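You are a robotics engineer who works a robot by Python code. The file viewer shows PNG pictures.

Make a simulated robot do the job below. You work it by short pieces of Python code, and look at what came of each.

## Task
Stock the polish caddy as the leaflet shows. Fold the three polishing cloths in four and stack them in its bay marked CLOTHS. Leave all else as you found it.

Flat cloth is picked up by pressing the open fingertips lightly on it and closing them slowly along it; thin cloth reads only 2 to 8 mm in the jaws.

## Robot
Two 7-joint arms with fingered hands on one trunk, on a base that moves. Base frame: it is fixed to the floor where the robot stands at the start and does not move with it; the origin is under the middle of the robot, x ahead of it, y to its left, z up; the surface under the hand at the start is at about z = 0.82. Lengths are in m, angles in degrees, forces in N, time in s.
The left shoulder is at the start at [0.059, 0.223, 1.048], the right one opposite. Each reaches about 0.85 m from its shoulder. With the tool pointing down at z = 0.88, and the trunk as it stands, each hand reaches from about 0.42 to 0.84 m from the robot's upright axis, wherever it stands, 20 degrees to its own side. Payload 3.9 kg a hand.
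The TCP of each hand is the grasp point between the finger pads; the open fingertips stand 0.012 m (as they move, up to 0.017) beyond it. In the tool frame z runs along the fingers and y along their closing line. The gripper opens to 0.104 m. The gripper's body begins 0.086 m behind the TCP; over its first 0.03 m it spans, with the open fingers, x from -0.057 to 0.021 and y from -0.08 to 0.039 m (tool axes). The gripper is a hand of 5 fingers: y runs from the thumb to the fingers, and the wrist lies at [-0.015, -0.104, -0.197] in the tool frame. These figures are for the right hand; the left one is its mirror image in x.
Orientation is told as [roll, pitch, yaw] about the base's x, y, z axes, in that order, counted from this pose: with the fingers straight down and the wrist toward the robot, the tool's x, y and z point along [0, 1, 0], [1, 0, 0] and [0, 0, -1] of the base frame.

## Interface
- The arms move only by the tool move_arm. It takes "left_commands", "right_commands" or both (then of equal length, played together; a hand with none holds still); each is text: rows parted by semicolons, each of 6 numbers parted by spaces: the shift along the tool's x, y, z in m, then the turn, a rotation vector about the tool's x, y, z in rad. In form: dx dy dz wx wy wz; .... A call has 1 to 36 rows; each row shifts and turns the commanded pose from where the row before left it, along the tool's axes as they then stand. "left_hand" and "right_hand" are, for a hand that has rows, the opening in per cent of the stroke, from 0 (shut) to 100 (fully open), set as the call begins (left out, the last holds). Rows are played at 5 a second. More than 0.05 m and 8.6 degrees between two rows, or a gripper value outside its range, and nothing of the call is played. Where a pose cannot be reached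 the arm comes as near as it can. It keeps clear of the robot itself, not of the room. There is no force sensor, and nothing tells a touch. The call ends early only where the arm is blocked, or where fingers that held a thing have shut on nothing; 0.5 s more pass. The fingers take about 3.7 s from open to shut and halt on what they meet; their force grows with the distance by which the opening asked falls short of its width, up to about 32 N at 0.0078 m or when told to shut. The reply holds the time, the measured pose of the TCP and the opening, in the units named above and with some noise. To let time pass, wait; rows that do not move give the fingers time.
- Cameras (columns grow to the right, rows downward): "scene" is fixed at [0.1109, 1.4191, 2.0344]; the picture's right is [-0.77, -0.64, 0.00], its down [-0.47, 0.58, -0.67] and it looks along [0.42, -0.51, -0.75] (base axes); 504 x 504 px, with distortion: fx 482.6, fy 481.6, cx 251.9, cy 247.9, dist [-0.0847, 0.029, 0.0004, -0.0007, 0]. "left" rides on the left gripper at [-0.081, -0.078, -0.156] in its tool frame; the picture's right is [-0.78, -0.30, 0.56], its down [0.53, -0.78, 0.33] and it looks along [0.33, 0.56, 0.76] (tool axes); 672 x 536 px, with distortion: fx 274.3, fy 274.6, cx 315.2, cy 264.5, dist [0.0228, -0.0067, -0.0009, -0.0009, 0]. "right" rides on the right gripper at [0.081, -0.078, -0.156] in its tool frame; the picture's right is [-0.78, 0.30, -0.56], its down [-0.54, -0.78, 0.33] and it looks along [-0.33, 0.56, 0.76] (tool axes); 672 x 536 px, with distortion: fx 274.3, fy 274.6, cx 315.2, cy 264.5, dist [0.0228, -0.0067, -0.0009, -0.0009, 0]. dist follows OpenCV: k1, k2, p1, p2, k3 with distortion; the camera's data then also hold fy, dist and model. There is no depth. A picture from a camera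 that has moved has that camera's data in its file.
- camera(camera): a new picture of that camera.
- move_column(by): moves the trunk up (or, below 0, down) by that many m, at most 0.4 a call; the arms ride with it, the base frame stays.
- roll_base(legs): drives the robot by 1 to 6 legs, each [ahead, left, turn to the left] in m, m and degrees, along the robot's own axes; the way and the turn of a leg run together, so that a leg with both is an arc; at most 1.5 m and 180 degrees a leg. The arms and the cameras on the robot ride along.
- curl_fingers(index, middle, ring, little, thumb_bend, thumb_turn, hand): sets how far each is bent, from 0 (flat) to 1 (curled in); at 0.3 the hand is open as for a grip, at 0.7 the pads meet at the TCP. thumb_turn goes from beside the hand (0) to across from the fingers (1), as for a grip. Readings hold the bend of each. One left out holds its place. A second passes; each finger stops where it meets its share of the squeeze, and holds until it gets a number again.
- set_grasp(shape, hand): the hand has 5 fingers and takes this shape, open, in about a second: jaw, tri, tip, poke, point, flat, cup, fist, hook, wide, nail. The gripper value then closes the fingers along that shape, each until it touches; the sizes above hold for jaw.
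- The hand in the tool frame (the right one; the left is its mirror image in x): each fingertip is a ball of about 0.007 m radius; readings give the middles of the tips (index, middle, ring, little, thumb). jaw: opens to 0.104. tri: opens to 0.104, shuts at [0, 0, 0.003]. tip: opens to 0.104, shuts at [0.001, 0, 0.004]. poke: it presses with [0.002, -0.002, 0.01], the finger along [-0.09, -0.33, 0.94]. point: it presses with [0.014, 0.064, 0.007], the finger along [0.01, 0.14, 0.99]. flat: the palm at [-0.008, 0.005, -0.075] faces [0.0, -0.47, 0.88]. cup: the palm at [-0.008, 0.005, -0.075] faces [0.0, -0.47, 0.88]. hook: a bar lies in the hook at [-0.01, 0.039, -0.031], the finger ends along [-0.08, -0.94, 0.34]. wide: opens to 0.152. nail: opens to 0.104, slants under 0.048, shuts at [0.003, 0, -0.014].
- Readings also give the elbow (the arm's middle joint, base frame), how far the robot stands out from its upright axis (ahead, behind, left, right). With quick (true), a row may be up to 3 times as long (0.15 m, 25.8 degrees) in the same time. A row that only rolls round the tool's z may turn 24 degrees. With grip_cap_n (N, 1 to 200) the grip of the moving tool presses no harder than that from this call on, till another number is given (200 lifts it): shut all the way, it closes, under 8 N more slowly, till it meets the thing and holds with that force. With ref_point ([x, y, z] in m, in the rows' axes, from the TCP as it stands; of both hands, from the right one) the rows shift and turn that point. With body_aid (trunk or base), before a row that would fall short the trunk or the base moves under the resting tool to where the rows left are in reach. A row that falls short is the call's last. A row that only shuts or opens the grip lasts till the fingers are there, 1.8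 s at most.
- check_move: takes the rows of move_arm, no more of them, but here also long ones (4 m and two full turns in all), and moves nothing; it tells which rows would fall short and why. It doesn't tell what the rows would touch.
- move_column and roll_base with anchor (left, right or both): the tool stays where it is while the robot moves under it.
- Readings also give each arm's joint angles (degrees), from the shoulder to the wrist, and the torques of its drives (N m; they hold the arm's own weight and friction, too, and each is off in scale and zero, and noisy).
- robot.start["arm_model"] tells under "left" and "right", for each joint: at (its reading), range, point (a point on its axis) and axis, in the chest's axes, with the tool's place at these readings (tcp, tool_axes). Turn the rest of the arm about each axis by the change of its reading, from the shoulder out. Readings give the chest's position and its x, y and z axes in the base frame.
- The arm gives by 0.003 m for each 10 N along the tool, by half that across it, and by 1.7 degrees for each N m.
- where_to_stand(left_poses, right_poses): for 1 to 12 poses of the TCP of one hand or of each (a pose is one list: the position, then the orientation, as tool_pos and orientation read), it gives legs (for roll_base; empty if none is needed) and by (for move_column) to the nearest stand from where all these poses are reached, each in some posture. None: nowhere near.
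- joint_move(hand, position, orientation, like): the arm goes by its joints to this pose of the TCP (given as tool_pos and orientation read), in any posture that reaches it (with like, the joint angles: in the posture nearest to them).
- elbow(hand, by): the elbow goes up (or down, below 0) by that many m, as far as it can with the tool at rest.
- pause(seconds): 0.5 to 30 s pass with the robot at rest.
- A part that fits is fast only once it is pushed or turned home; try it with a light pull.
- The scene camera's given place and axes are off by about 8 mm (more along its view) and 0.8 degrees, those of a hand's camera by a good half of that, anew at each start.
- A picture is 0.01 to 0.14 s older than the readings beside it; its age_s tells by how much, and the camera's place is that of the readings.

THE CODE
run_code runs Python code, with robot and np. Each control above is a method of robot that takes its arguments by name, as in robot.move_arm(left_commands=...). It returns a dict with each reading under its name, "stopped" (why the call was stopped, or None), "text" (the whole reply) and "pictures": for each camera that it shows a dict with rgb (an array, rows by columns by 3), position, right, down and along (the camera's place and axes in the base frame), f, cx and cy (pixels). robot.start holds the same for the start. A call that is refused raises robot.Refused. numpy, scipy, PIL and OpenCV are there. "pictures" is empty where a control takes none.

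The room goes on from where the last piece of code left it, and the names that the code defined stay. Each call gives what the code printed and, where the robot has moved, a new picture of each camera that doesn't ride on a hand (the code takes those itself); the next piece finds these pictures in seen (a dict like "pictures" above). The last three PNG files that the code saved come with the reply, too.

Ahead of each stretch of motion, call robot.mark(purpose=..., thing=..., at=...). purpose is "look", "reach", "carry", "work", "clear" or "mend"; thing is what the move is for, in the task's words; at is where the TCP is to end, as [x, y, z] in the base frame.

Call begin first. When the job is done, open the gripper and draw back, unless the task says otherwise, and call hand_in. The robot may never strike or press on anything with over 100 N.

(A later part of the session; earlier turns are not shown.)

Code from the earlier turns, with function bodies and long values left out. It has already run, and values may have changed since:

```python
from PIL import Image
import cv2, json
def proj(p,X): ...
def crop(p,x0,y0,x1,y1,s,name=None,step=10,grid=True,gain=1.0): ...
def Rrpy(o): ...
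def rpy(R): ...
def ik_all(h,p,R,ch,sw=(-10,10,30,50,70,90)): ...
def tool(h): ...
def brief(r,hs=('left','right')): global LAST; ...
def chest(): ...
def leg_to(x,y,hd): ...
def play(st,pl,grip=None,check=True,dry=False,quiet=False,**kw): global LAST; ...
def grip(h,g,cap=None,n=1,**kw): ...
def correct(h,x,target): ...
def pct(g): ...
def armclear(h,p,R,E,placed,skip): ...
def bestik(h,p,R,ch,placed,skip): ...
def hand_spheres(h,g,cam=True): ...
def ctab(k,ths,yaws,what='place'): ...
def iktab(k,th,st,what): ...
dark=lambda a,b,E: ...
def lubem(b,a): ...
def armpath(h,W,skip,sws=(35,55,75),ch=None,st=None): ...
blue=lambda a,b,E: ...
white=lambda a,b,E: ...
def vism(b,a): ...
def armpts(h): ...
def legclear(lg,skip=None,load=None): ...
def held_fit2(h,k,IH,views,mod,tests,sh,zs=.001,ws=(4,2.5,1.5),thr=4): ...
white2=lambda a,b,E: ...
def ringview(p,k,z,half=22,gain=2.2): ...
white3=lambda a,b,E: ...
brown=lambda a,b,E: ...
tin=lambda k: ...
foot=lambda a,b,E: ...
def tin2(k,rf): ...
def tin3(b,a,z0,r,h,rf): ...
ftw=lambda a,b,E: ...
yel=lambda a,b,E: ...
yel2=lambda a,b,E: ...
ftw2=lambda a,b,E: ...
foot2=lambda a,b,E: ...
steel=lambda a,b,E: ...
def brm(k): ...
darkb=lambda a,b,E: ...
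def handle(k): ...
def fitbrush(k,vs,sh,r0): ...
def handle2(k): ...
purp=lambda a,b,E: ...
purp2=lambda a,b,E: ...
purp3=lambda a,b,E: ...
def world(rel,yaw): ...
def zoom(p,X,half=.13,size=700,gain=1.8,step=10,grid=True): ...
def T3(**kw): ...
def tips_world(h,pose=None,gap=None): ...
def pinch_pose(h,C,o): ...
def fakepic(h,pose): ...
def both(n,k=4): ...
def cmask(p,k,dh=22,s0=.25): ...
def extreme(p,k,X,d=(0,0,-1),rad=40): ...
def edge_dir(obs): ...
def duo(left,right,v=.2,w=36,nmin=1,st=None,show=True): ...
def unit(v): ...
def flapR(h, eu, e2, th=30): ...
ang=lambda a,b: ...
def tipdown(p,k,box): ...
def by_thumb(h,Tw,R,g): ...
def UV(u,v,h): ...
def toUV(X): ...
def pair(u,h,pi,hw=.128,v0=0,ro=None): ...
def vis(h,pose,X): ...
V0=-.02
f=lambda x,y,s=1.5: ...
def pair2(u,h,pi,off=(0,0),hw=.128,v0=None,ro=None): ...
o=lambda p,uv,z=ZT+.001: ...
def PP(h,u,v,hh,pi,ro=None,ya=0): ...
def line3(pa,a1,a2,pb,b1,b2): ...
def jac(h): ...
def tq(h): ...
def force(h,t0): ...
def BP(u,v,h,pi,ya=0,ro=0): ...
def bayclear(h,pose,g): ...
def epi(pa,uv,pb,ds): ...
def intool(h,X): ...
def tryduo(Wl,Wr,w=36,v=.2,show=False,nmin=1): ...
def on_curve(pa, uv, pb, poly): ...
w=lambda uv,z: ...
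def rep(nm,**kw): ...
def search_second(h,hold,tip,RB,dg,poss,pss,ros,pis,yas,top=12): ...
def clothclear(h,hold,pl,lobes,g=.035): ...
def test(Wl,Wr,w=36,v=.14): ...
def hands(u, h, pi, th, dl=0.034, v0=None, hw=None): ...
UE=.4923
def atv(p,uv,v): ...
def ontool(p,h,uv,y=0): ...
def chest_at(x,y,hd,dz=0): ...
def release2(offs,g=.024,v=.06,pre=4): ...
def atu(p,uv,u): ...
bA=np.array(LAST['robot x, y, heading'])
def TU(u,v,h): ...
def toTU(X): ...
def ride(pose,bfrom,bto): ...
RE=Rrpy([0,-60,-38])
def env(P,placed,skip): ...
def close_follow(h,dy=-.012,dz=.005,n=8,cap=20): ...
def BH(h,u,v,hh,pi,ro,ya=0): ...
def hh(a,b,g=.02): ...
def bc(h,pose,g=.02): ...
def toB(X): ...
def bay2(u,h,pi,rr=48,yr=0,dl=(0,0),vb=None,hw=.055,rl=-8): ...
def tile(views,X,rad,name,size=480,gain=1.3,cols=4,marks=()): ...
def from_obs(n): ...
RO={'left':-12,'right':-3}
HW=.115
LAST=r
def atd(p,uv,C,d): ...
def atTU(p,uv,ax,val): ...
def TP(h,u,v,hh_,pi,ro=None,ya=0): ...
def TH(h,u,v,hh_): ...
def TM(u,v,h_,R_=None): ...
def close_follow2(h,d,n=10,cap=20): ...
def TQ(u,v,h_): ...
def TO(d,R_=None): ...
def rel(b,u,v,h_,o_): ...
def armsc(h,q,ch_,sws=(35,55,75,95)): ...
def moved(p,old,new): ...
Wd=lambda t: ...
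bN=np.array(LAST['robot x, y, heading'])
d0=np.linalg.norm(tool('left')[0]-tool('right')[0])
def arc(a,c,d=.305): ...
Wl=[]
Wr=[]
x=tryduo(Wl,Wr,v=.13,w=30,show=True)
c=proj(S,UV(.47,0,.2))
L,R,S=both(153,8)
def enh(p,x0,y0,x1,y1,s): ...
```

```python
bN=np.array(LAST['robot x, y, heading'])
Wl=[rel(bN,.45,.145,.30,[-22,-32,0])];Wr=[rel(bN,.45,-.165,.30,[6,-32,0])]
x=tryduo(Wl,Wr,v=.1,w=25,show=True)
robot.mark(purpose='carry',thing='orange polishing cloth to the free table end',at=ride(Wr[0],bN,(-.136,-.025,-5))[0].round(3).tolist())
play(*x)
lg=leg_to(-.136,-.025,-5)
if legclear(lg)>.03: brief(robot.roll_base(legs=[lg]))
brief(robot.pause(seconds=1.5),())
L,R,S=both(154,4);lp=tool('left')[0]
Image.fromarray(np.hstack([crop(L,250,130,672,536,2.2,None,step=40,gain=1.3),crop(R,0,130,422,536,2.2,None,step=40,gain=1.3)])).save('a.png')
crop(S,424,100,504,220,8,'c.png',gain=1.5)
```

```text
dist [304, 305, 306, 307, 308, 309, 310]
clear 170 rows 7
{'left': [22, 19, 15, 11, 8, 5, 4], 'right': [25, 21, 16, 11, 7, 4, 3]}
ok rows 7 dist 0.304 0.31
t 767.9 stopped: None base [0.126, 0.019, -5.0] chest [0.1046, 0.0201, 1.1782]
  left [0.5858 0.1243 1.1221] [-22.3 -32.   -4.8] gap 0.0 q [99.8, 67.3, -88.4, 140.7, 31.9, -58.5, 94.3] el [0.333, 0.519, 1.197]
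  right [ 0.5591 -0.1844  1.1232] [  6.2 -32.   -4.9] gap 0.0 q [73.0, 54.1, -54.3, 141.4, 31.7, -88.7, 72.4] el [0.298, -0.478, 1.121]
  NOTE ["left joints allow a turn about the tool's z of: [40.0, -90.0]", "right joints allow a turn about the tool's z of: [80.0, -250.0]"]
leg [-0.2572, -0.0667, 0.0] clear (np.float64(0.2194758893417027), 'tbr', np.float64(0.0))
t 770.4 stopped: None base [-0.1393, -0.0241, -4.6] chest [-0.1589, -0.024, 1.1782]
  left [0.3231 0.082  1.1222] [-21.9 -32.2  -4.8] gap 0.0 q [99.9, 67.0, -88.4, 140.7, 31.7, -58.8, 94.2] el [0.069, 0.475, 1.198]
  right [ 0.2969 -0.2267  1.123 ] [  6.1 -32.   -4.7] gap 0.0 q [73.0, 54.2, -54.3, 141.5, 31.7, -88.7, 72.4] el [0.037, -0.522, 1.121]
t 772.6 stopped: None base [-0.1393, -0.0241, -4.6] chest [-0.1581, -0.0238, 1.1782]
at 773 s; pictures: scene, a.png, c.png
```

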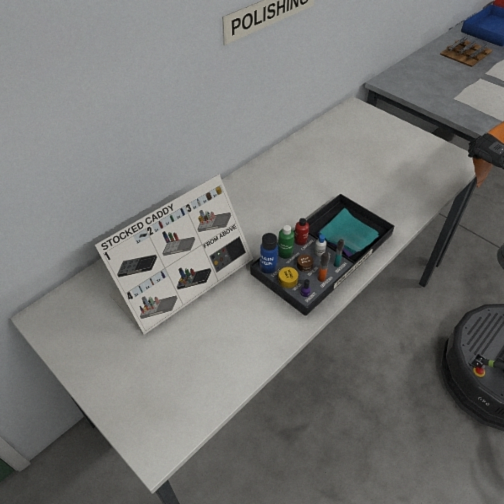

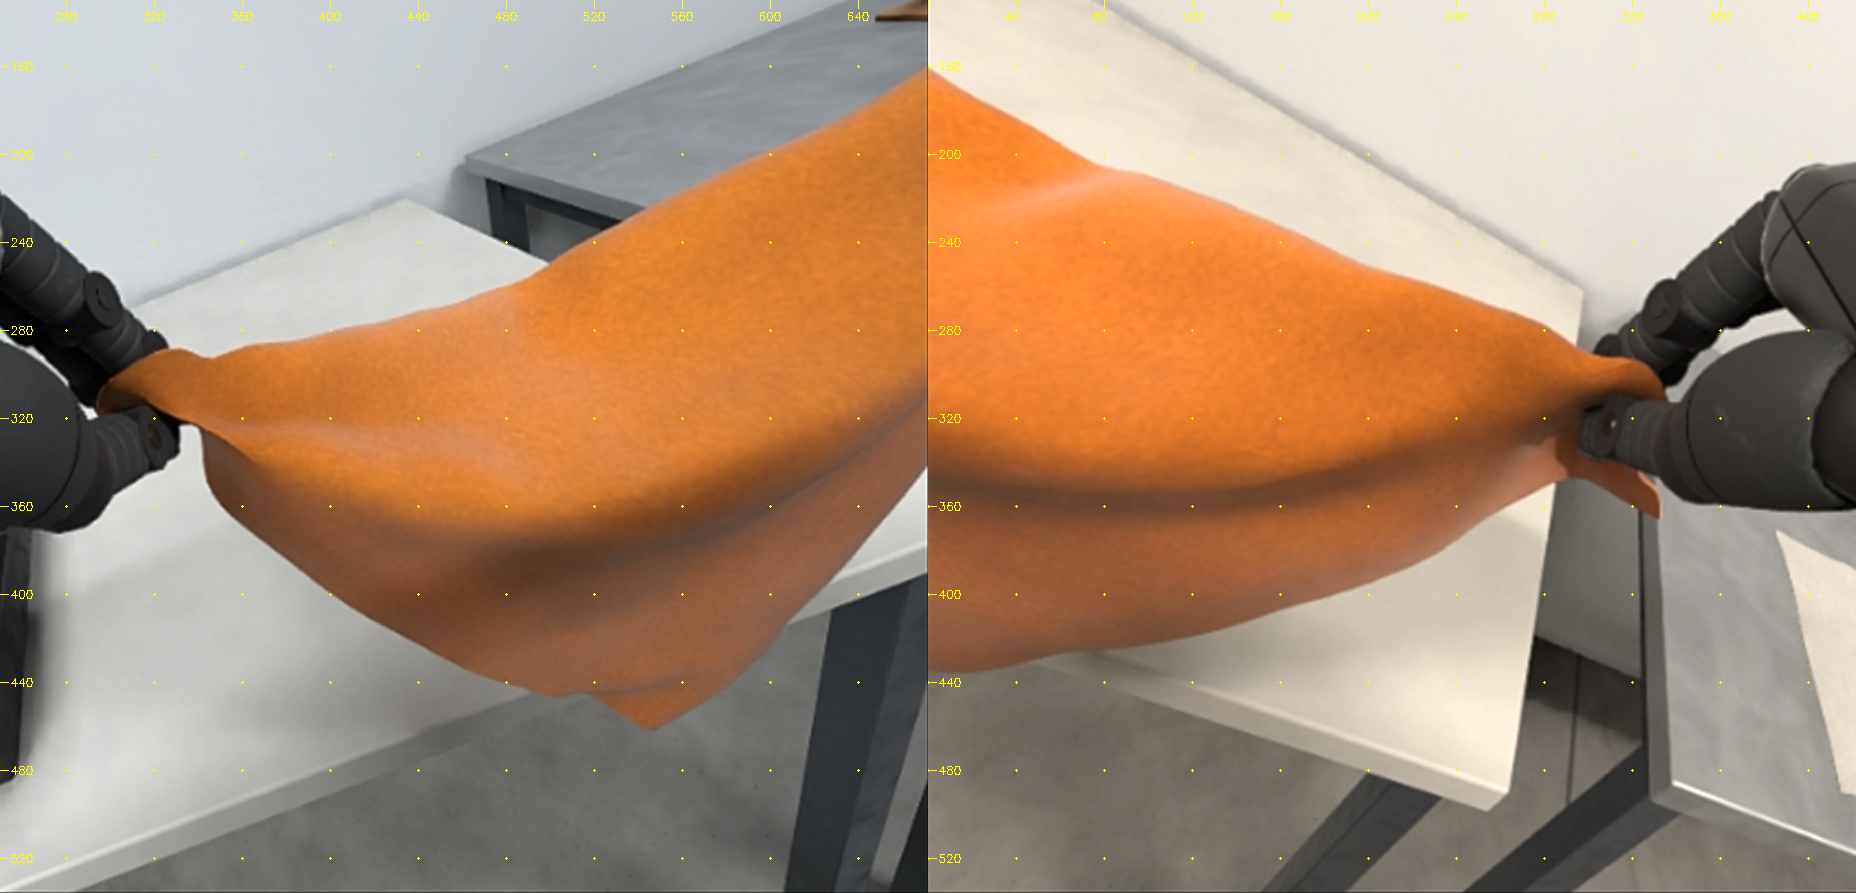

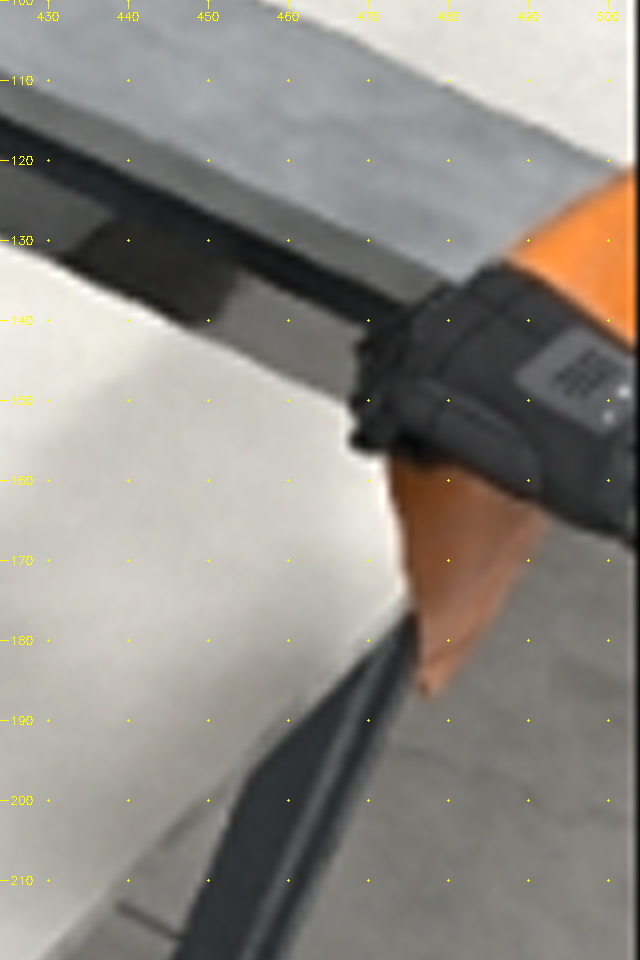

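```python
import inspect
L,R,S=both(155)
Image.fromarray(np.hstack([L['rgb'],R['rgb']])).save('a.png')
crop(S,380,90,504,260,6,'b.png',step=20)
print(tool('left'),tool('right'))
```

```text
(array([0.3232, 0.0819, 1.1222]), array([[ 0.275 ,  0.8434,  0.4615],
       [ 0.9081, -0.0702, -0.4129],
       [-0.3159,  0.5326, -0.7852]])) (array([ 0.297 , -0.2266,  1.1229]), array([[ 0.0242,  0.8452,  0.5339],
       [ 0.9956, -0.0689,  0.0639],
       [ 0.0908,  0.53  , -0.8431]]))
at 773 s; pictures: a.png, b.png
```

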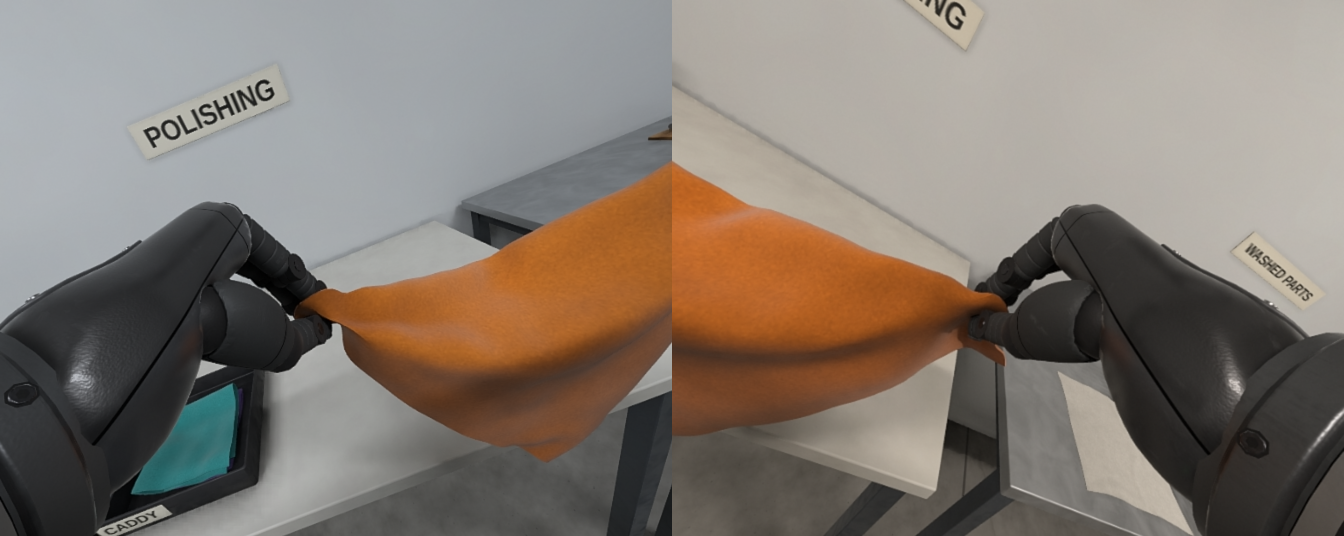

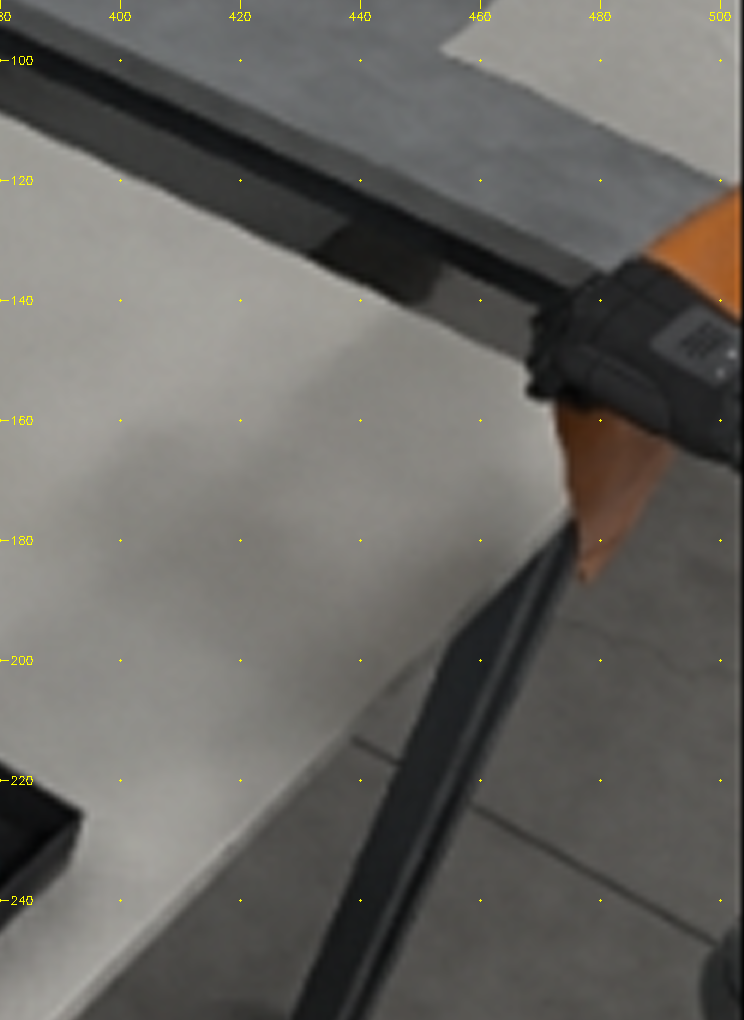

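```python
lp=tool('left')[0];rp_=tool('right')[0]
Xa=rep('apex',L155=(547,462),S155=(477.5,187));print('TU',toTU(Xa),'UV',toUV(Xa),'dR',np.linalg.norm(Xa-rp_))
print('TU left',toTU(lp),'right',toTU(rp_))
Image.fromarray(enh(L,280,150,672,480,4)).save('a.png')
Image.fromarray(enh(R,0,150,360,460,4)).save('b.png')
print(proj(R,Xa))
```

```text
apex [ 0.2858 -0.0499  0.9107] err 1.5 rel [-0.037 -0.132 -0.211] d 0.252
TU [-0.0696  0.0112  0.0884] UV [0.4258 0.0083 0.0884] dR 0.27631786075003667
TU left [-0.0437  0.1457  0.2999] right [-0.0434 -0.1638  0.3006]
[-61.7396 425.8264]
at 773 s; pictures: a.png, b.png
```

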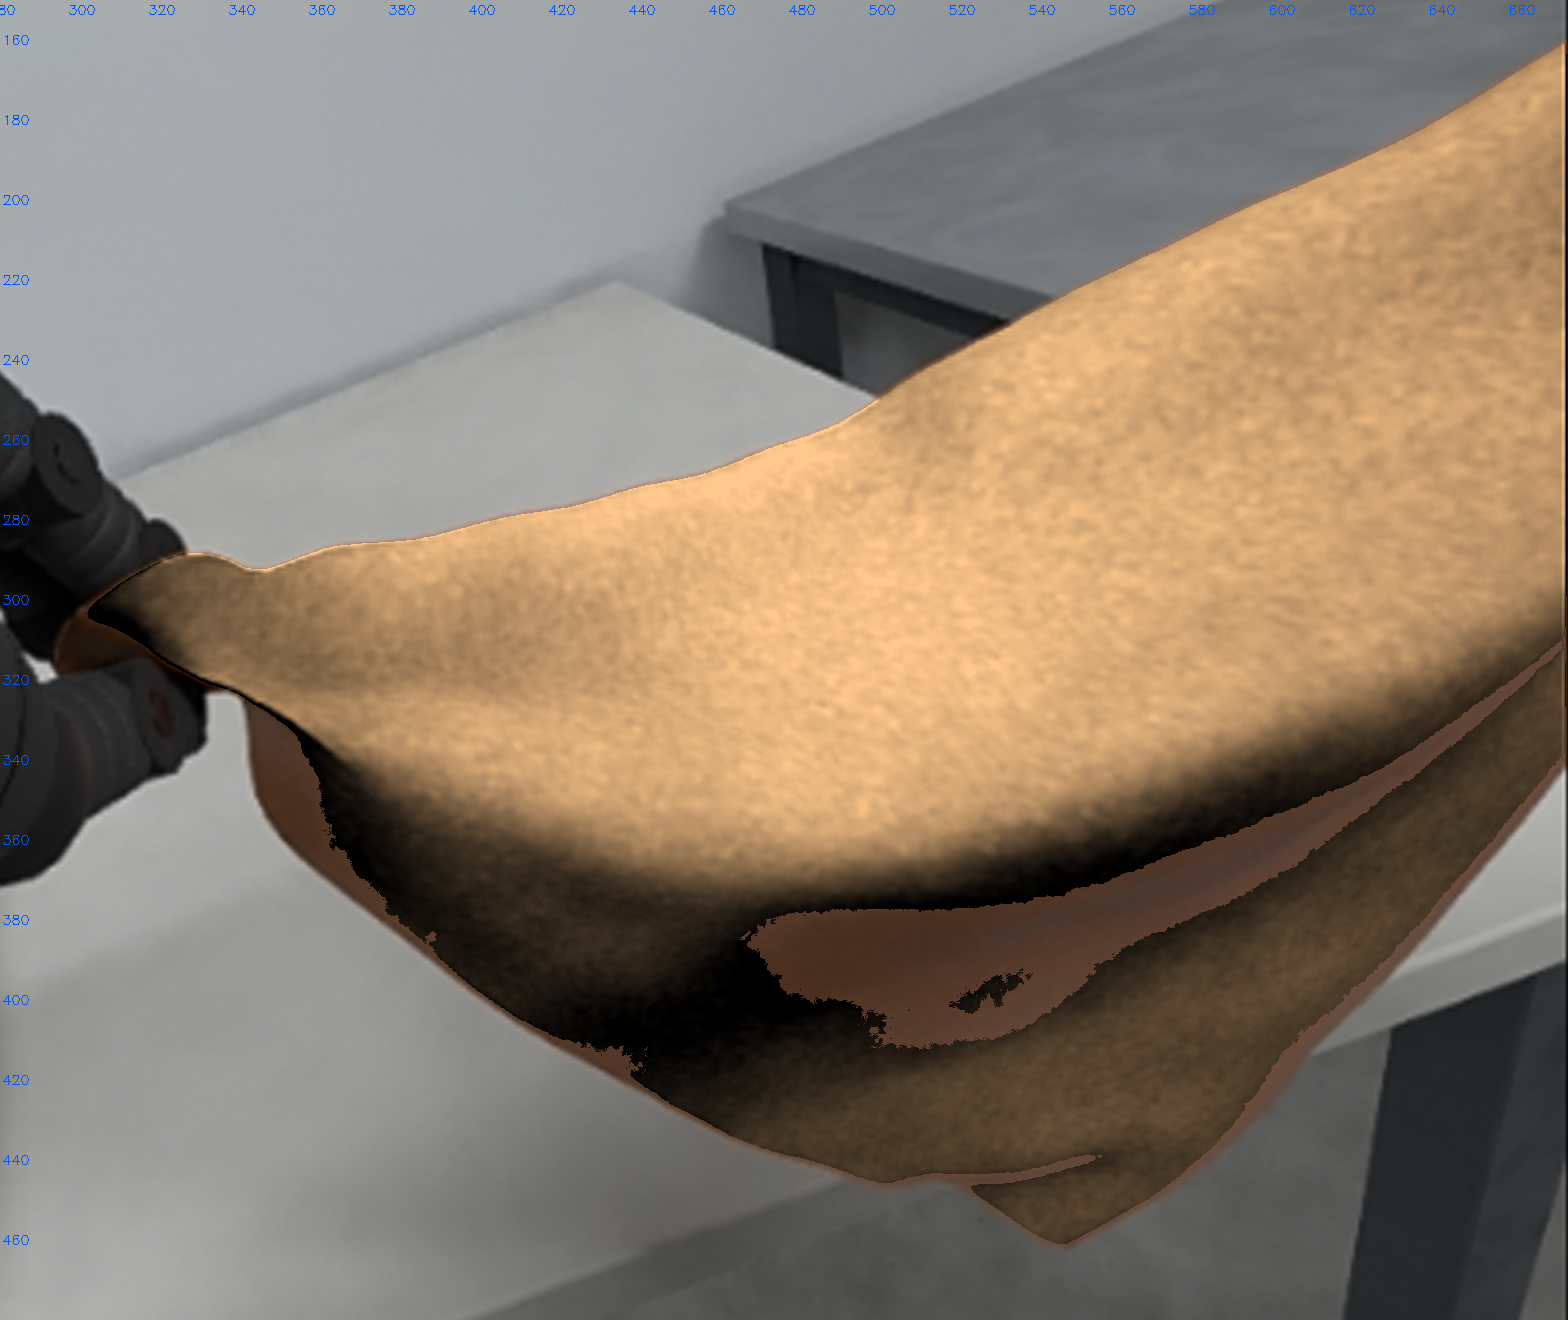

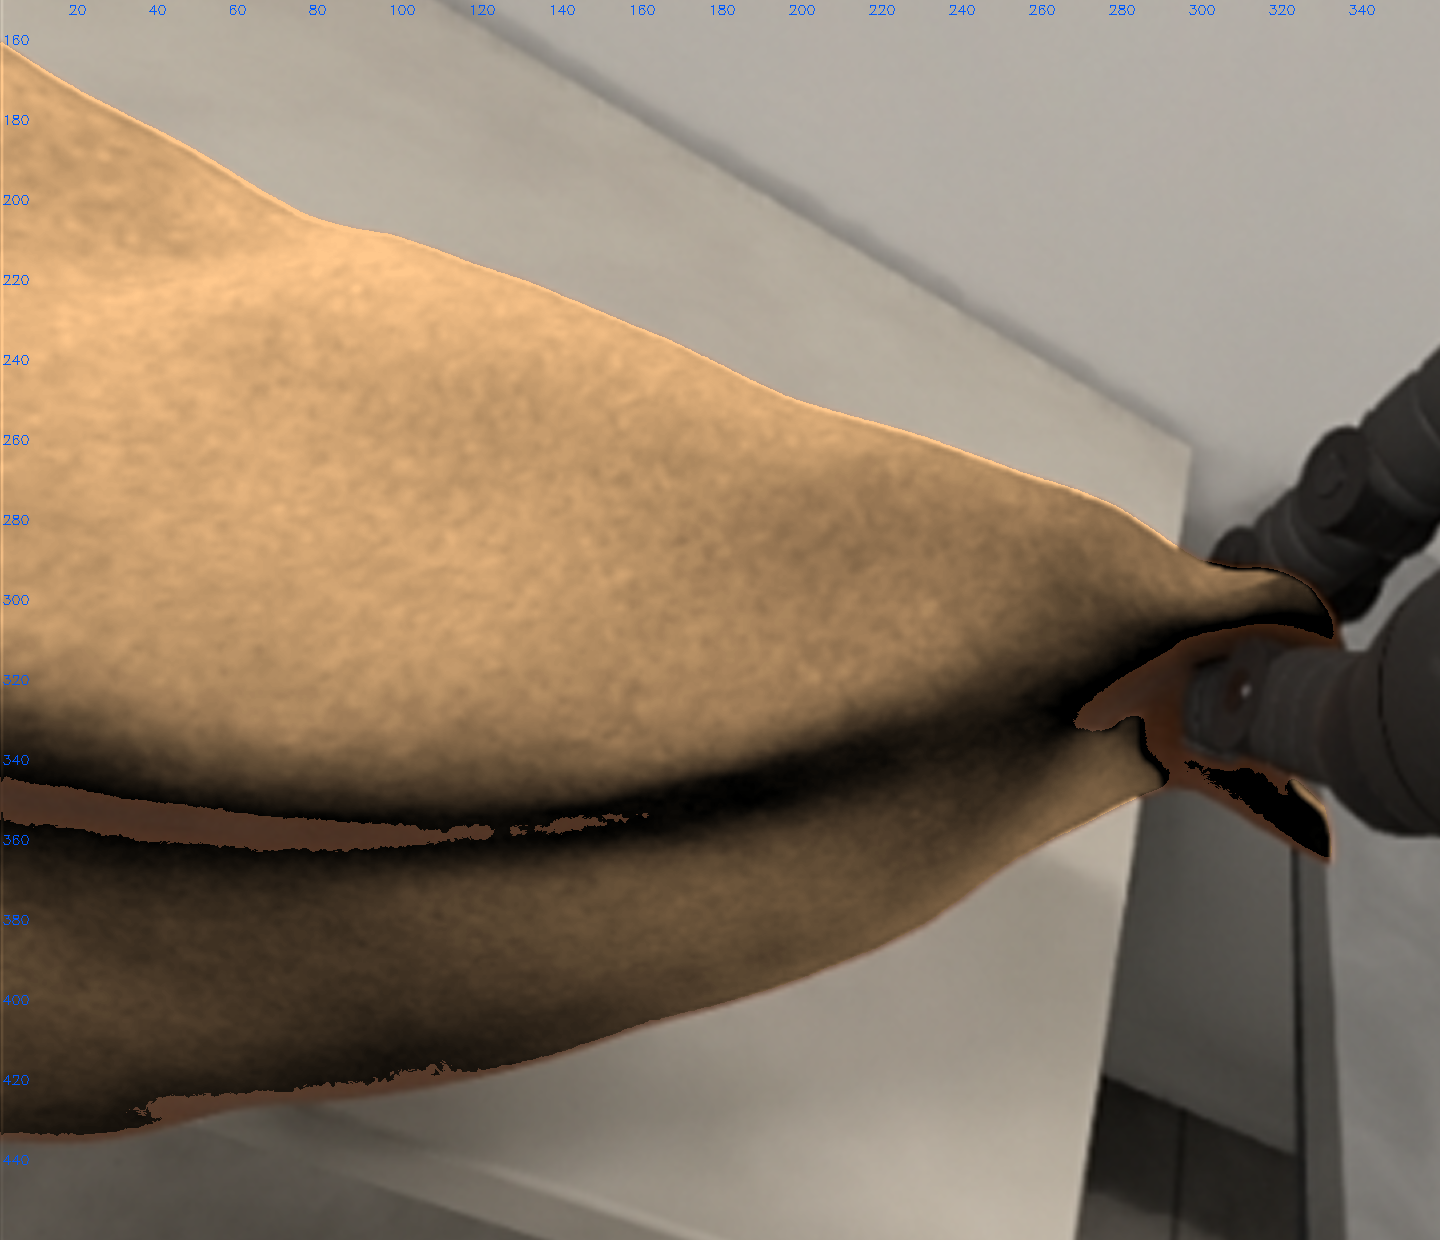

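```python
print(rpy(RE), UE,bA,RO,HW,V0)
ch=chest();print(LAST['trunk travel'] if 'trunk travel' in LAST else [k for k in LAST])
def best(h,p,R_,ch):
    b=None
    for s in ik_all(h,p,R_,ch):
        if s['fl']==0 and s['tc']>0.02 and (b is None or s['mg']>b['mg']): b=s
    return None if b is None else (round(b['mg']),b['sw'],round(b['tc']*1000),round(b['E'][2],2))
for va in(0,-.08,-.14,-.2):
    for o_ in([0,-60,-15],[0,-50,-15],[6,-50,-5],[0,-60,0],[0,-50,-30],[10,-45,-10]):
        R_=Rrpy(o_);p=by_thumb('right',TU(-.02,va,-.025),R_,.045)
        print(va,o_,best('right',p,R_,ch))
```

```text
[ -0. -60. -38.] 0.4923 [-0.1363 -0.025  -4.9   ] {'left': -12, 'right': -3} 0.115 -0.02
['stopped', 'text', 'time_s', 'left_tool_pos', 'left_orientation', 'left_finger_gap', 'left_shape', 'left_bend', 'left_fingertips', 'left_joint angles', 'left_joint torques', 'left_elbow', 'right_tool_pos', 'right_orientation', 'right_finger_gap', 'right_shape', 'right_bend', 'right_fingertips', 'right_joint angles', 'right_joint torques', 'right_elbow', 'trunk travel left (down, up)', 'robot x, y, heading', 'stands out', 'chest position', 'chest axes', 'pictures']
0 [0, -60, -15] (30, 30, 54, np.float64(0.87))
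0 [0, -50, -15] (30, 30, 61, np.float64(0.87))
0 [6, -50, -5] (43, 50, 85, np.float64(0.9))
0 [0, -60, 0] (42, 50, 76, np.float64(0.9))
0 [0, -50, -30] (22, 30, 38, np.float64(0.88))
0 [10, -45, -10] (43, 50, 89, np.float64(0.91))
-0.08 [0, -60, -15] (40, 30, 42, np.float64(0.87))
-0.08 [0, -50, -15] (40, 30, 50, np.float64(0.87))
-0.08 [6, -50, -5] (39, 70, 126, np.float64(0.95))
-0.08 [0, -60, 0] (45, 50, 88, np.float64(0.9))
-0.08 [0, -50, -30] (30, 30, 64, np.float64(0.87))
-0.08 [10, -45, -10] (38, 50, 99, np.float64(0.91))
-0.14 [0, -60, -15] (44, 30, 54, np.float64(0.87))
-0.14 [0, -50, -15] (39, 50, 97, np.float64(0.9))
-0.14 [6, -50, -5] (37, 50, 116, np.float64(0.91))
-0.14 [0, -60, 0] (42, 70, 126, np.float64(0.94))
-0.14 [0, -50, -30] (37, 30, 58, np.float64(0.87))
-0.14 [10, -45, -10] (35, 70, 139, np.float64(0.96))
-0.2 [0, -60, -15] (41, 50, 110, np.float64(0.9))
-0.2 [0, -50, -15] (36, 50, 117, np.float64(0.91))
-0.2 [6, -50, -5] (36, 90, 154, np.float64(1.01))
-0.2 [0, -60, 0] (41, 70, 145, np.float64(0.94))
-0.2 [0, -50, -30] (40, 30, 68, np.float64(0.87))
-0.2 [10, -45, -10] (34, 70, 157, np.float64(0.96))
at 773 s; pictures: none, as the robot has not moved
```

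```python
def MS(u,v,h_,s,pi,rl=-20,rr=6,hw=.153):
    d=np.array([-np.sin(np.radians(s)),np.cos(np.radians(s))])*hw
    return TP('left',u+d[0],v+d[1],h_,pi,rl,s*.7),TP('right',u-d[0],v-d[1],h_,pi,rr,s*.7)
Ws=[MS(-.032,-.028,.215,0,-26),MS(-.015,-.038,.17,2,-22),MS(.045,-.032,.155,6,-16,-18),MS(.098,-.02,.125,10,-11,-16),MS(.132,-.008,.085,12,-8,-15)]
x=tryduo([w[0] for w in Ws],[w[1] for w in Ws],v=.11,w=30,show=True)
armpath('left',[w[0] for w in Ws],None)
if x:
    robot.mark(purpose='work',thing='orange polishing cloth: lay it over the table edge to get its second corner',at=Ws[-1][1][0].tolist())
    play(*x)
    L,R,S=both(156)
    Image.fromarray(np.hstack([L['rgb'],R['rgb']])).save('a.png')
    crop(S,360,90,504,240,6,'b.png',step=20)
```

```text
dist [310, 310, 310, 310, 311, 312, 312, 308, 307, 307, 307, 307, 307, 307, 308, 307, 307, 307]
clear 146 rows 18
{'left': [4, 4, 5, 6, 7, 8, 9, 11, 15, 19, 23, 28, 30, 30, 30, 30, 30, 30], 'right': [3, 3, 4, 5, 6, 8, 11, 16, 21, 27, 30, 30, 30, 30, 30, 30, 30, 30]}
ok rows 18 dist 0.307 0.312
arm {35: (183, 4), 55: (196, 4), 75: (201, 4)}
t 776.7 stopped: None base [-0.1393, -0.024, -4.6] chest [-0.1559, -0.0242, 1.1774]
  left [0.4667 0.0658 0.9105] [-15.2  -8.2   3.3] gap 0.0 q [86.7, 41.4, -99.4, 97.4, 39.1, -51.7, 89.9] el [0.174, 0.374, 1.149]
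  right [ 0.5041 -0.2387  0.9103] [ 6.  -8.1  3.4] gap 0.0 q [69.0, 33.1, -66.9, 76.6, 48.0, -53.6, 38.2] el [0.112, -0.435, 1.072]
  NOTE ["left joints allow a turn about the tool's z of: [40.0, -140.0]", "right joints allow a turn about the tool's z of: [100.0, -70.0]"]
at 777 s; pictures: scene, a.png, b.png
```

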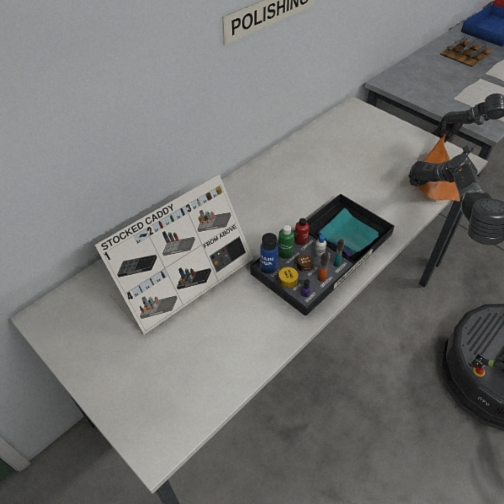

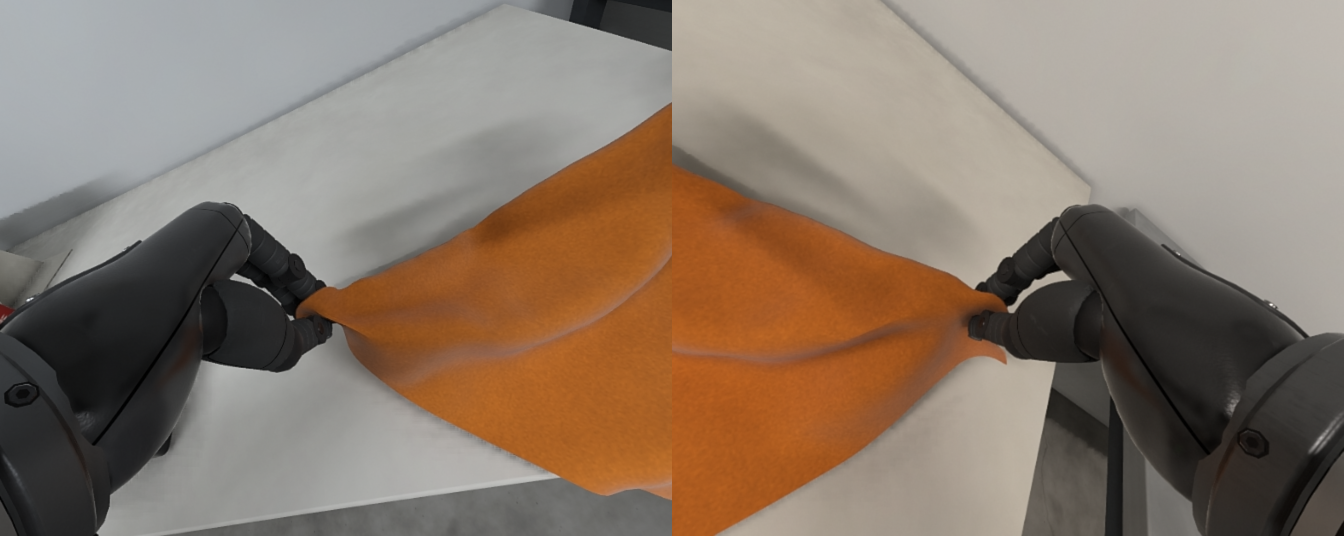

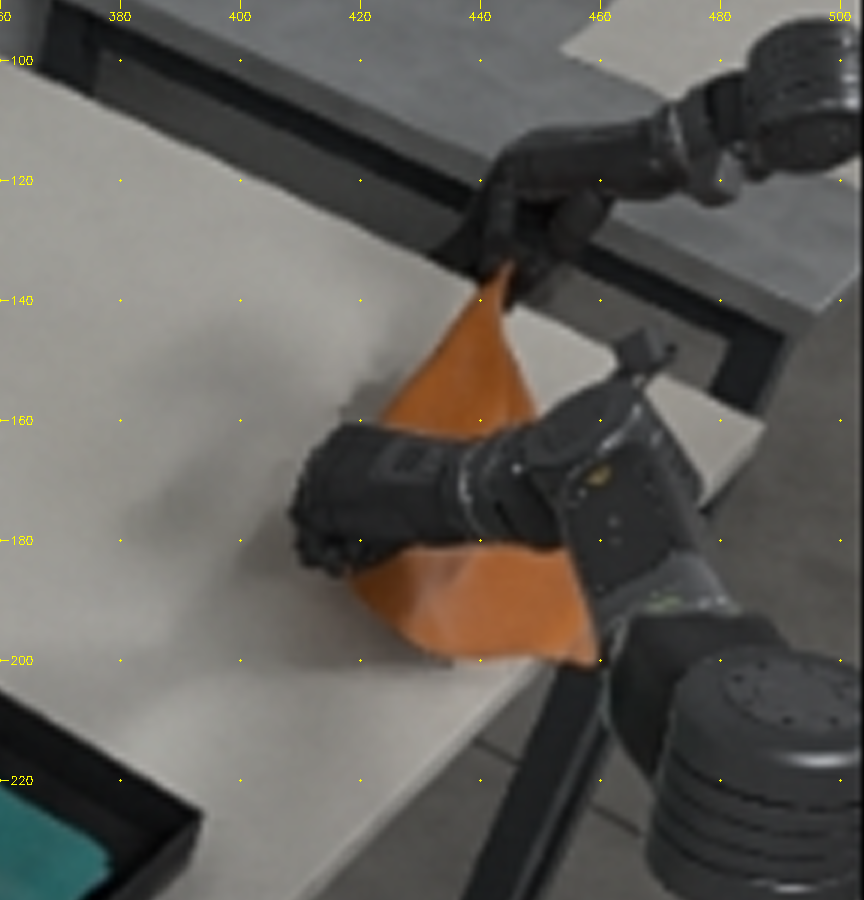

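```python
a=crop(L,480,400,672,536,6,None,step=20,gain=1.3);b=crop(S,420,170,480,216,12,None,step=10,gain=1.3)
b=cv2.copyMakeBorder(b,0,a.shape[0]-b.shape[0],0,0,0)
Image.fromarray(np.hstack([a,b])).save('a.png')
lp=tool('left')[0]
print(atTU(L,(555,475),2,.004),atTU(L,(605,495),2,.0),atTU(L,(605,495),2,-.015),atTU(L,(640,489),2,.004),atTU(L,(671,500),2,.004))
X=rep('tip',L156=(605,495),S156=(459.5,200.5));print(toTU(X))
print('edge in L',atTU(L,(400,500),2,0),atTU(L,(520,480),2,0))
```

```text
[0.0023 0.0379 0.004 ] [-0.0088  0.0192  0.    ] [-0.0098  0.0148 -0.015 ] [-0.0081  0.004   0.004 ] [-0.0139 -0.0055  0.004 ]
tip [ 0.336  -0.0521  0.8174] err 24.5 rel [-0.131 -0.118 -0.093] d 0.199
[-0.0194  0.0133 -0.0049]
edge in L [0.0009 0.129  0.    ] [0.0023 0.0559 0.    ]
at 777 s; pictures: a.png
```

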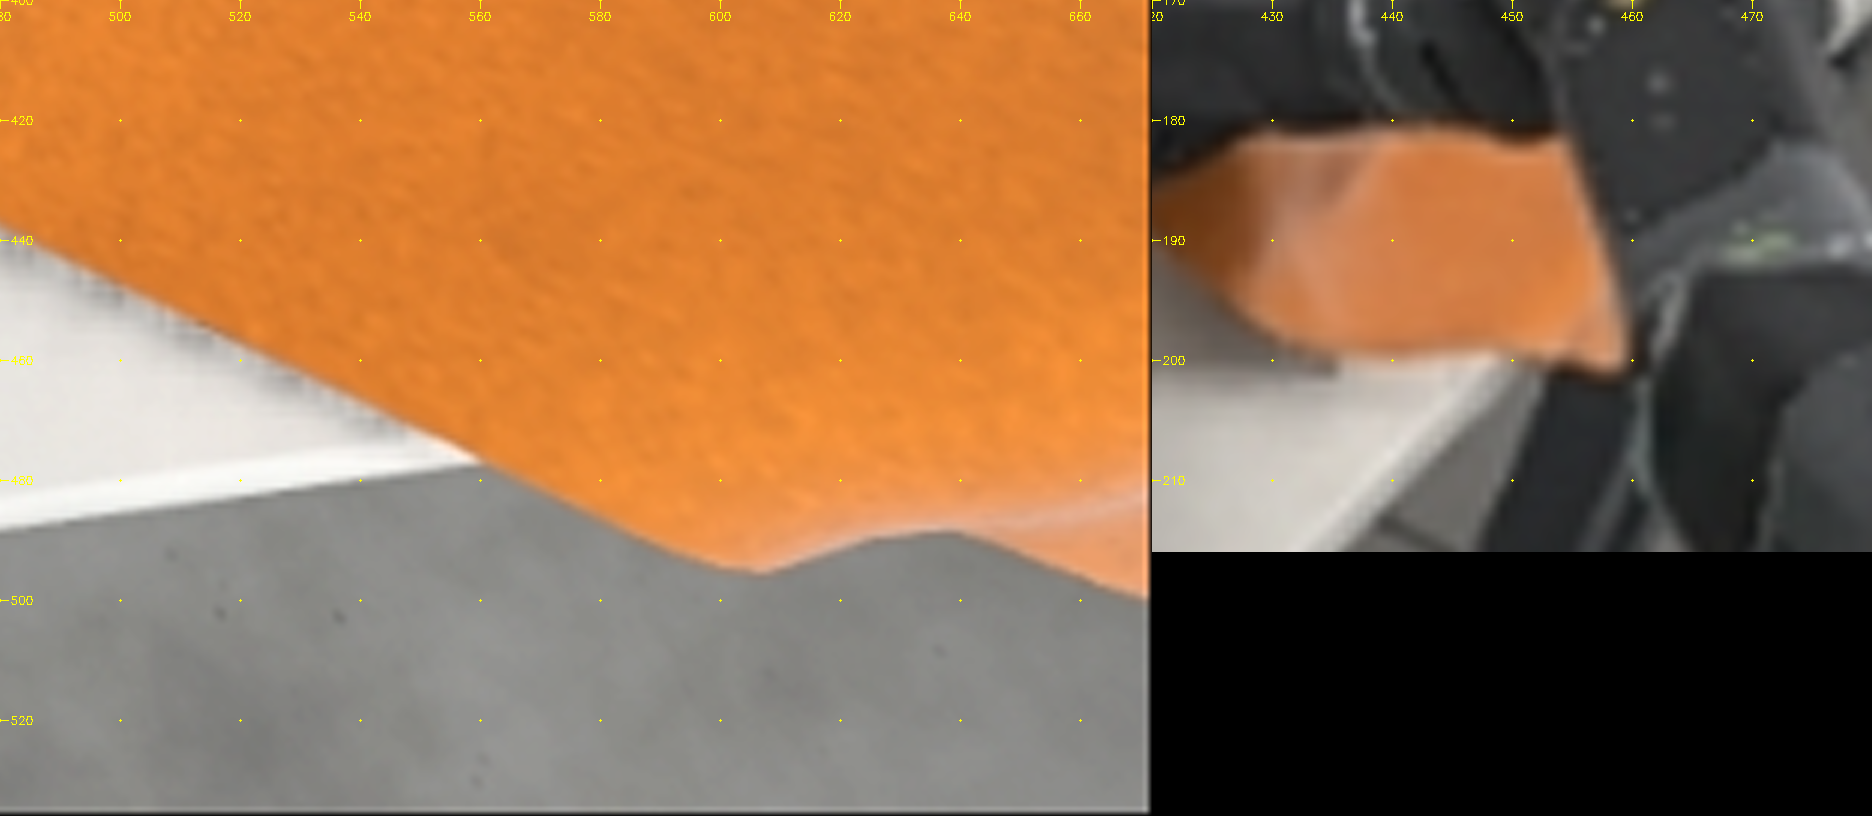

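```python
def edgepts(p,cols,y0,y1,side):
    a=p['rgb'].astype(float);m=(a[...,0]-a[...,2])>50;out=[]
    for c in cols:
        ys=np.nonzero(m[y0:y1,c])[0]
        if len(ys): out.append((c,y0+(ys.max()+.5 if side>0 else ys.min()-.5)))
    return out
for uv in edgepts(L,range(400,600,20),300,536,1): print(uv,atTU(L,uv,2,.006))
for uv in edgepts(R,range(45,260,20),300,536,1): print(uv,atTU(R,uv,2,.006),atTU(R,uv,2,.02))
for uv in[(430,198),(435,199.7),(440,200),(448,199.5),(454,200),(459.5,201)]: print(uv,atTU(S,uv,2,.006))
```

```text
(400, np.float64(394.5)) [0.06   0.1089 0.006 ]
(420, np.float64(407.5)) [0.0488 0.0978 0.006 ]
(440, np.float64(418.5)) [0.0398 0.0872 0.006 ]
(460, np.float64(428.5)) [0.032  0.0772 0.006 ]
(480, np.float64(438.5)) [0.0248 0.068  0.006 ]
(500, np.float64(447.5)) [0.0187 0.0592 0.006 ]
(520, np.float64(457.5)) [0.0124 0.0512 0.006 ]
(540, np.float64(467.5)) [0.0065 0.0437 0.006 ]
(560, np.float64(476.5)) [0.0014 0.0364 0.006 ]
(580, np.float64(486.5)) [-0.0038  0.0298  0.006 ]
(45, np.float64(534.5)) [ 0.0241 -0.1081  0.006 ] [ 0.0263 -0.1084  0.02  ]
(65, np.float64(523.5)) [ 0.0299 -0.1126  0.006 ] [ 0.0318 -0.1126  0.02  ]
(85, np.float64(512.5)) [ 0.0361 -0.1173  0.006 ] [ 0.0376 -0.117   0.02  ]
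(105, np.float64(500.5)) [ 0.0431 -0.1221  0.006 ] [ 0.0441 -0.1215  0.02  ]
(125, np.float64(489.5)) [ 0.0502 -0.1276  0.006 ] [ 0.0508 -0.1267  0.02  ]
(145, np.float64(477.5)) [ 0.0582 -0.1333  0.006 ] [ 0.0583 -0.132   0.02  ]
(165, np.float64(465.5)) [ 0.0669 -0.1394  0.006 ] [ 0.0665 -0.1377  0.02  ]
(185, np.float64(452.5)) [ 0.0768 -0.1457  0.006 ] [ 0.0758 -0.1437  0.02  ]
(205, np.float64(436.5)) [ 0.0891 -0.1517  0.006 ] [ 0.0873 -0.1493  0.02  ]
(225, np.float64(419.5)) [ 0.1033 -0.158   0.006 ] [ 0.1007 -0.1552  0.02  ]
(245, np.float64(399.5)) [ 0.1211 -0.1639  0.006 ] [ 0.1174 -0.1608  0.02  ]
(430, 198) [0.0534 0.0862 0.006 ]
(435, 199.7) [0.0354 0.0812 0.006 ]
(440, 200) [0.0213 0.0695 0.006 ]
(448, 199.5) [0.0012 0.046  0.006 ]
(454, 200) [-0.0161  0.0325  0.006 ]
(459.5, 201) [-0.0335  0.0228  0.006 ]
at 777 s; pictures: none, as the robot has not moved
```

```python
Ws=[MS(.160,.0,.063,12,-6,-15),MS(.177,.005,.036,12,-5,-15)]
x=tryduo([w[0] for w in Ws],[w[1] for w in Ws],v=.07,w=30,show=True)
if x:
    robot.mark(purpose='work',thing='orange polishing cloth: lay it over the table edge to get its second corner',at=Ws[-1][1][0].tolist())
    play(*x)
    L,R,S=both(157)
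    Image.fromarray(np.hstack([L['rgb'],R['rgb']])).save('a.png')
    crop(S,380,110,490,220,8,'b.png',step=20)
    for uv in edgepts(L,range(480,672,20),300,536,1): print(uv,atTU(L,uv,2,.006))
    for uv in edgepts(R,range(5,200,20),300,536,1): print(uv,atTU(R,uv,2,.006))
```

```text
dist [307, 307, 307, 307, 307, 307, 307]
clear 146 rows 7
{'left': [30, 30, 30, 30, 30, 30, 30], 'right': [30, 30, 30, 30, 30, 30, 30]}
ok rows 7 dist 0.307 0.307
t 778.5 stopped: None base [-0.1393, -0.0241, -4.6] chest [-0.1554, -0.0239, 1.1775]
  left [0.5109 0.076  0.8613] [-15.1  -5.    3.6] gap 0.0 q [82.5, 35.8, -99.7, 80.7, 45.6, -42.8, 81.1] el [0.187, 0.347, 1.127]
  right [ 0.5493 -0.2296  0.8613] [ 6.  -4.8  3.5] gap 0.0 q [69.7, 21.3, -67.1, 53.2, 53.5, -47.4, 26.1] el [0.144, -0.376, 1.065]
  NOTE ["left joints allow a turn about the tool's z of: [20.0, -100.0]", "right joints allow a turn about the tool's z of: [70.0, -40.0]"]
(480, np.float64(457.5)) [0.0554 0.0892 0.006 ]
(500, np.float64(468.5)) [0.0501 0.0824 0.006 ]
(520, np.float64(480.5)) [0.0447 0.0762 0.006 ]
(540, np.float64(491.5)) [0.04   0.0703 0.006 ]
(560, np.float64(502.5)) [0.0355 0.0646 0.006 ]
(580, np.float64(513.5)) [0.0313 0.0593 0.006 ]
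(600, np.float64(524.5)) [0.0272 0.0543 0.006 ]
(620, np.float64(535.5)) [0.0234 0.0495 0.006 ]
(640, np.float64(535.5)) [0.0227 0.0428 0.006 ]
(660, np.float64(535.5)) [0.022  0.0363 0.006 ]
(5, np.float64(535.5)) [ 0.0682 -0.0848  0.006 ]
(25, np.float64(535.5)) [ 0.0703 -0.0906  0.006 ]
(45, np.float64(535.5)) [ 0.0725 -0.0967  0.006 ]
(65, np.float64(535.5)) [ 0.0747 -0.103   0.006 ]
(85, np.float64(535.5)) [ 0.077  -0.1096  0.006 ]
(105, np.float64(535.5)) [ 0.0794 -0.1165  0.006 ]
(125, np.float64(535.5)) [ 0.0819 -0.1238  0.006 ]
(145, np.float64(530.5)) [ 0.0858 -0.1302  0.006 ]
(165, np.float64(514.5)) [ 0.093  -0.1343  0.006 ]
(185, np.float64(498.5)) [ 0.1009 -0.1389  0.006 ]
at 779 s; pictures: scene, a.png, b.png
```

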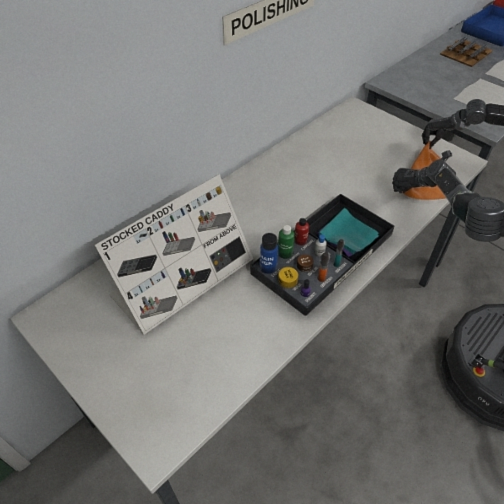

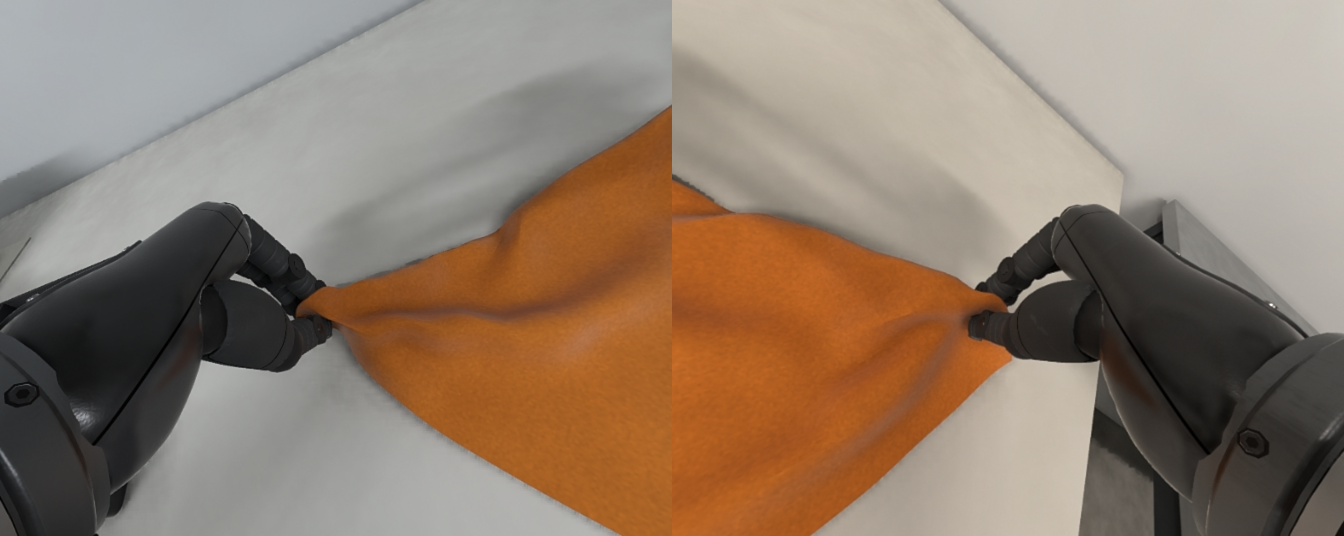

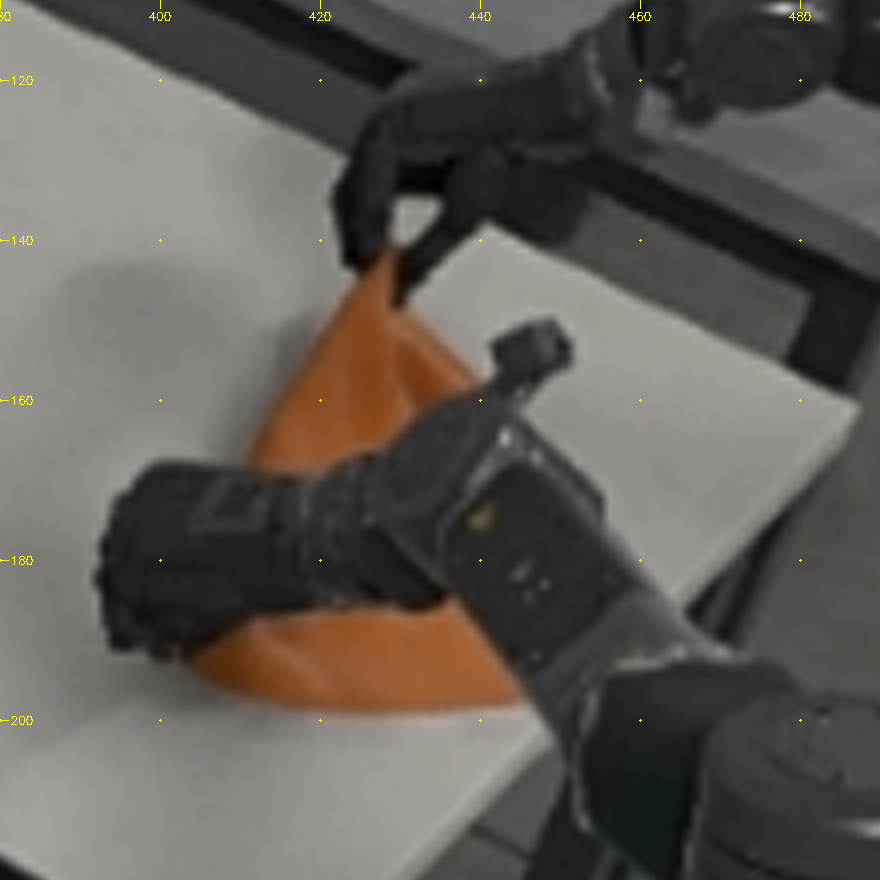

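```python
p0,R0=tool('right')
x=release2({'right':[(.0,-.002,-.004),(0,-.016,.008),(-.012,-.035,.04,[6,-14,0]),(-.04,-.04,.075,[5,-22,-3])]},v=.08)
robot.mark(purpose='clear',thing='orange polishing cloth: let go of the far hem',at=x[1]['right'][-1][0].tolist())
play(*x,{'right':pct(.042)})
L,R,S=both(158)
Image.fromarray(np.hstack([L['rgb'],R['rgb']])).save('a.png')
crop(S,380,110,490,220,8,'b.png',step=20)
```

```text
t 781.6 stopped: None base [-0.1393, -0.024, -4.6] chest [-0.1562, -0.0244, 1.1783]
  right [ 0.5061 -0.2657  0.9365] [  5.1 -22.2  -3.2] gap 0.0421 q [62.6, 38.5, -62.9, 88.0, 25.5, -50.6, 55.2] el [0.082, -0.459, 1.054]
  NOTE ["right joints allow a turn about the tool's z of: [130.0, -30.0]"]
at 782 s; pictures: scene, a.png, b.png
```

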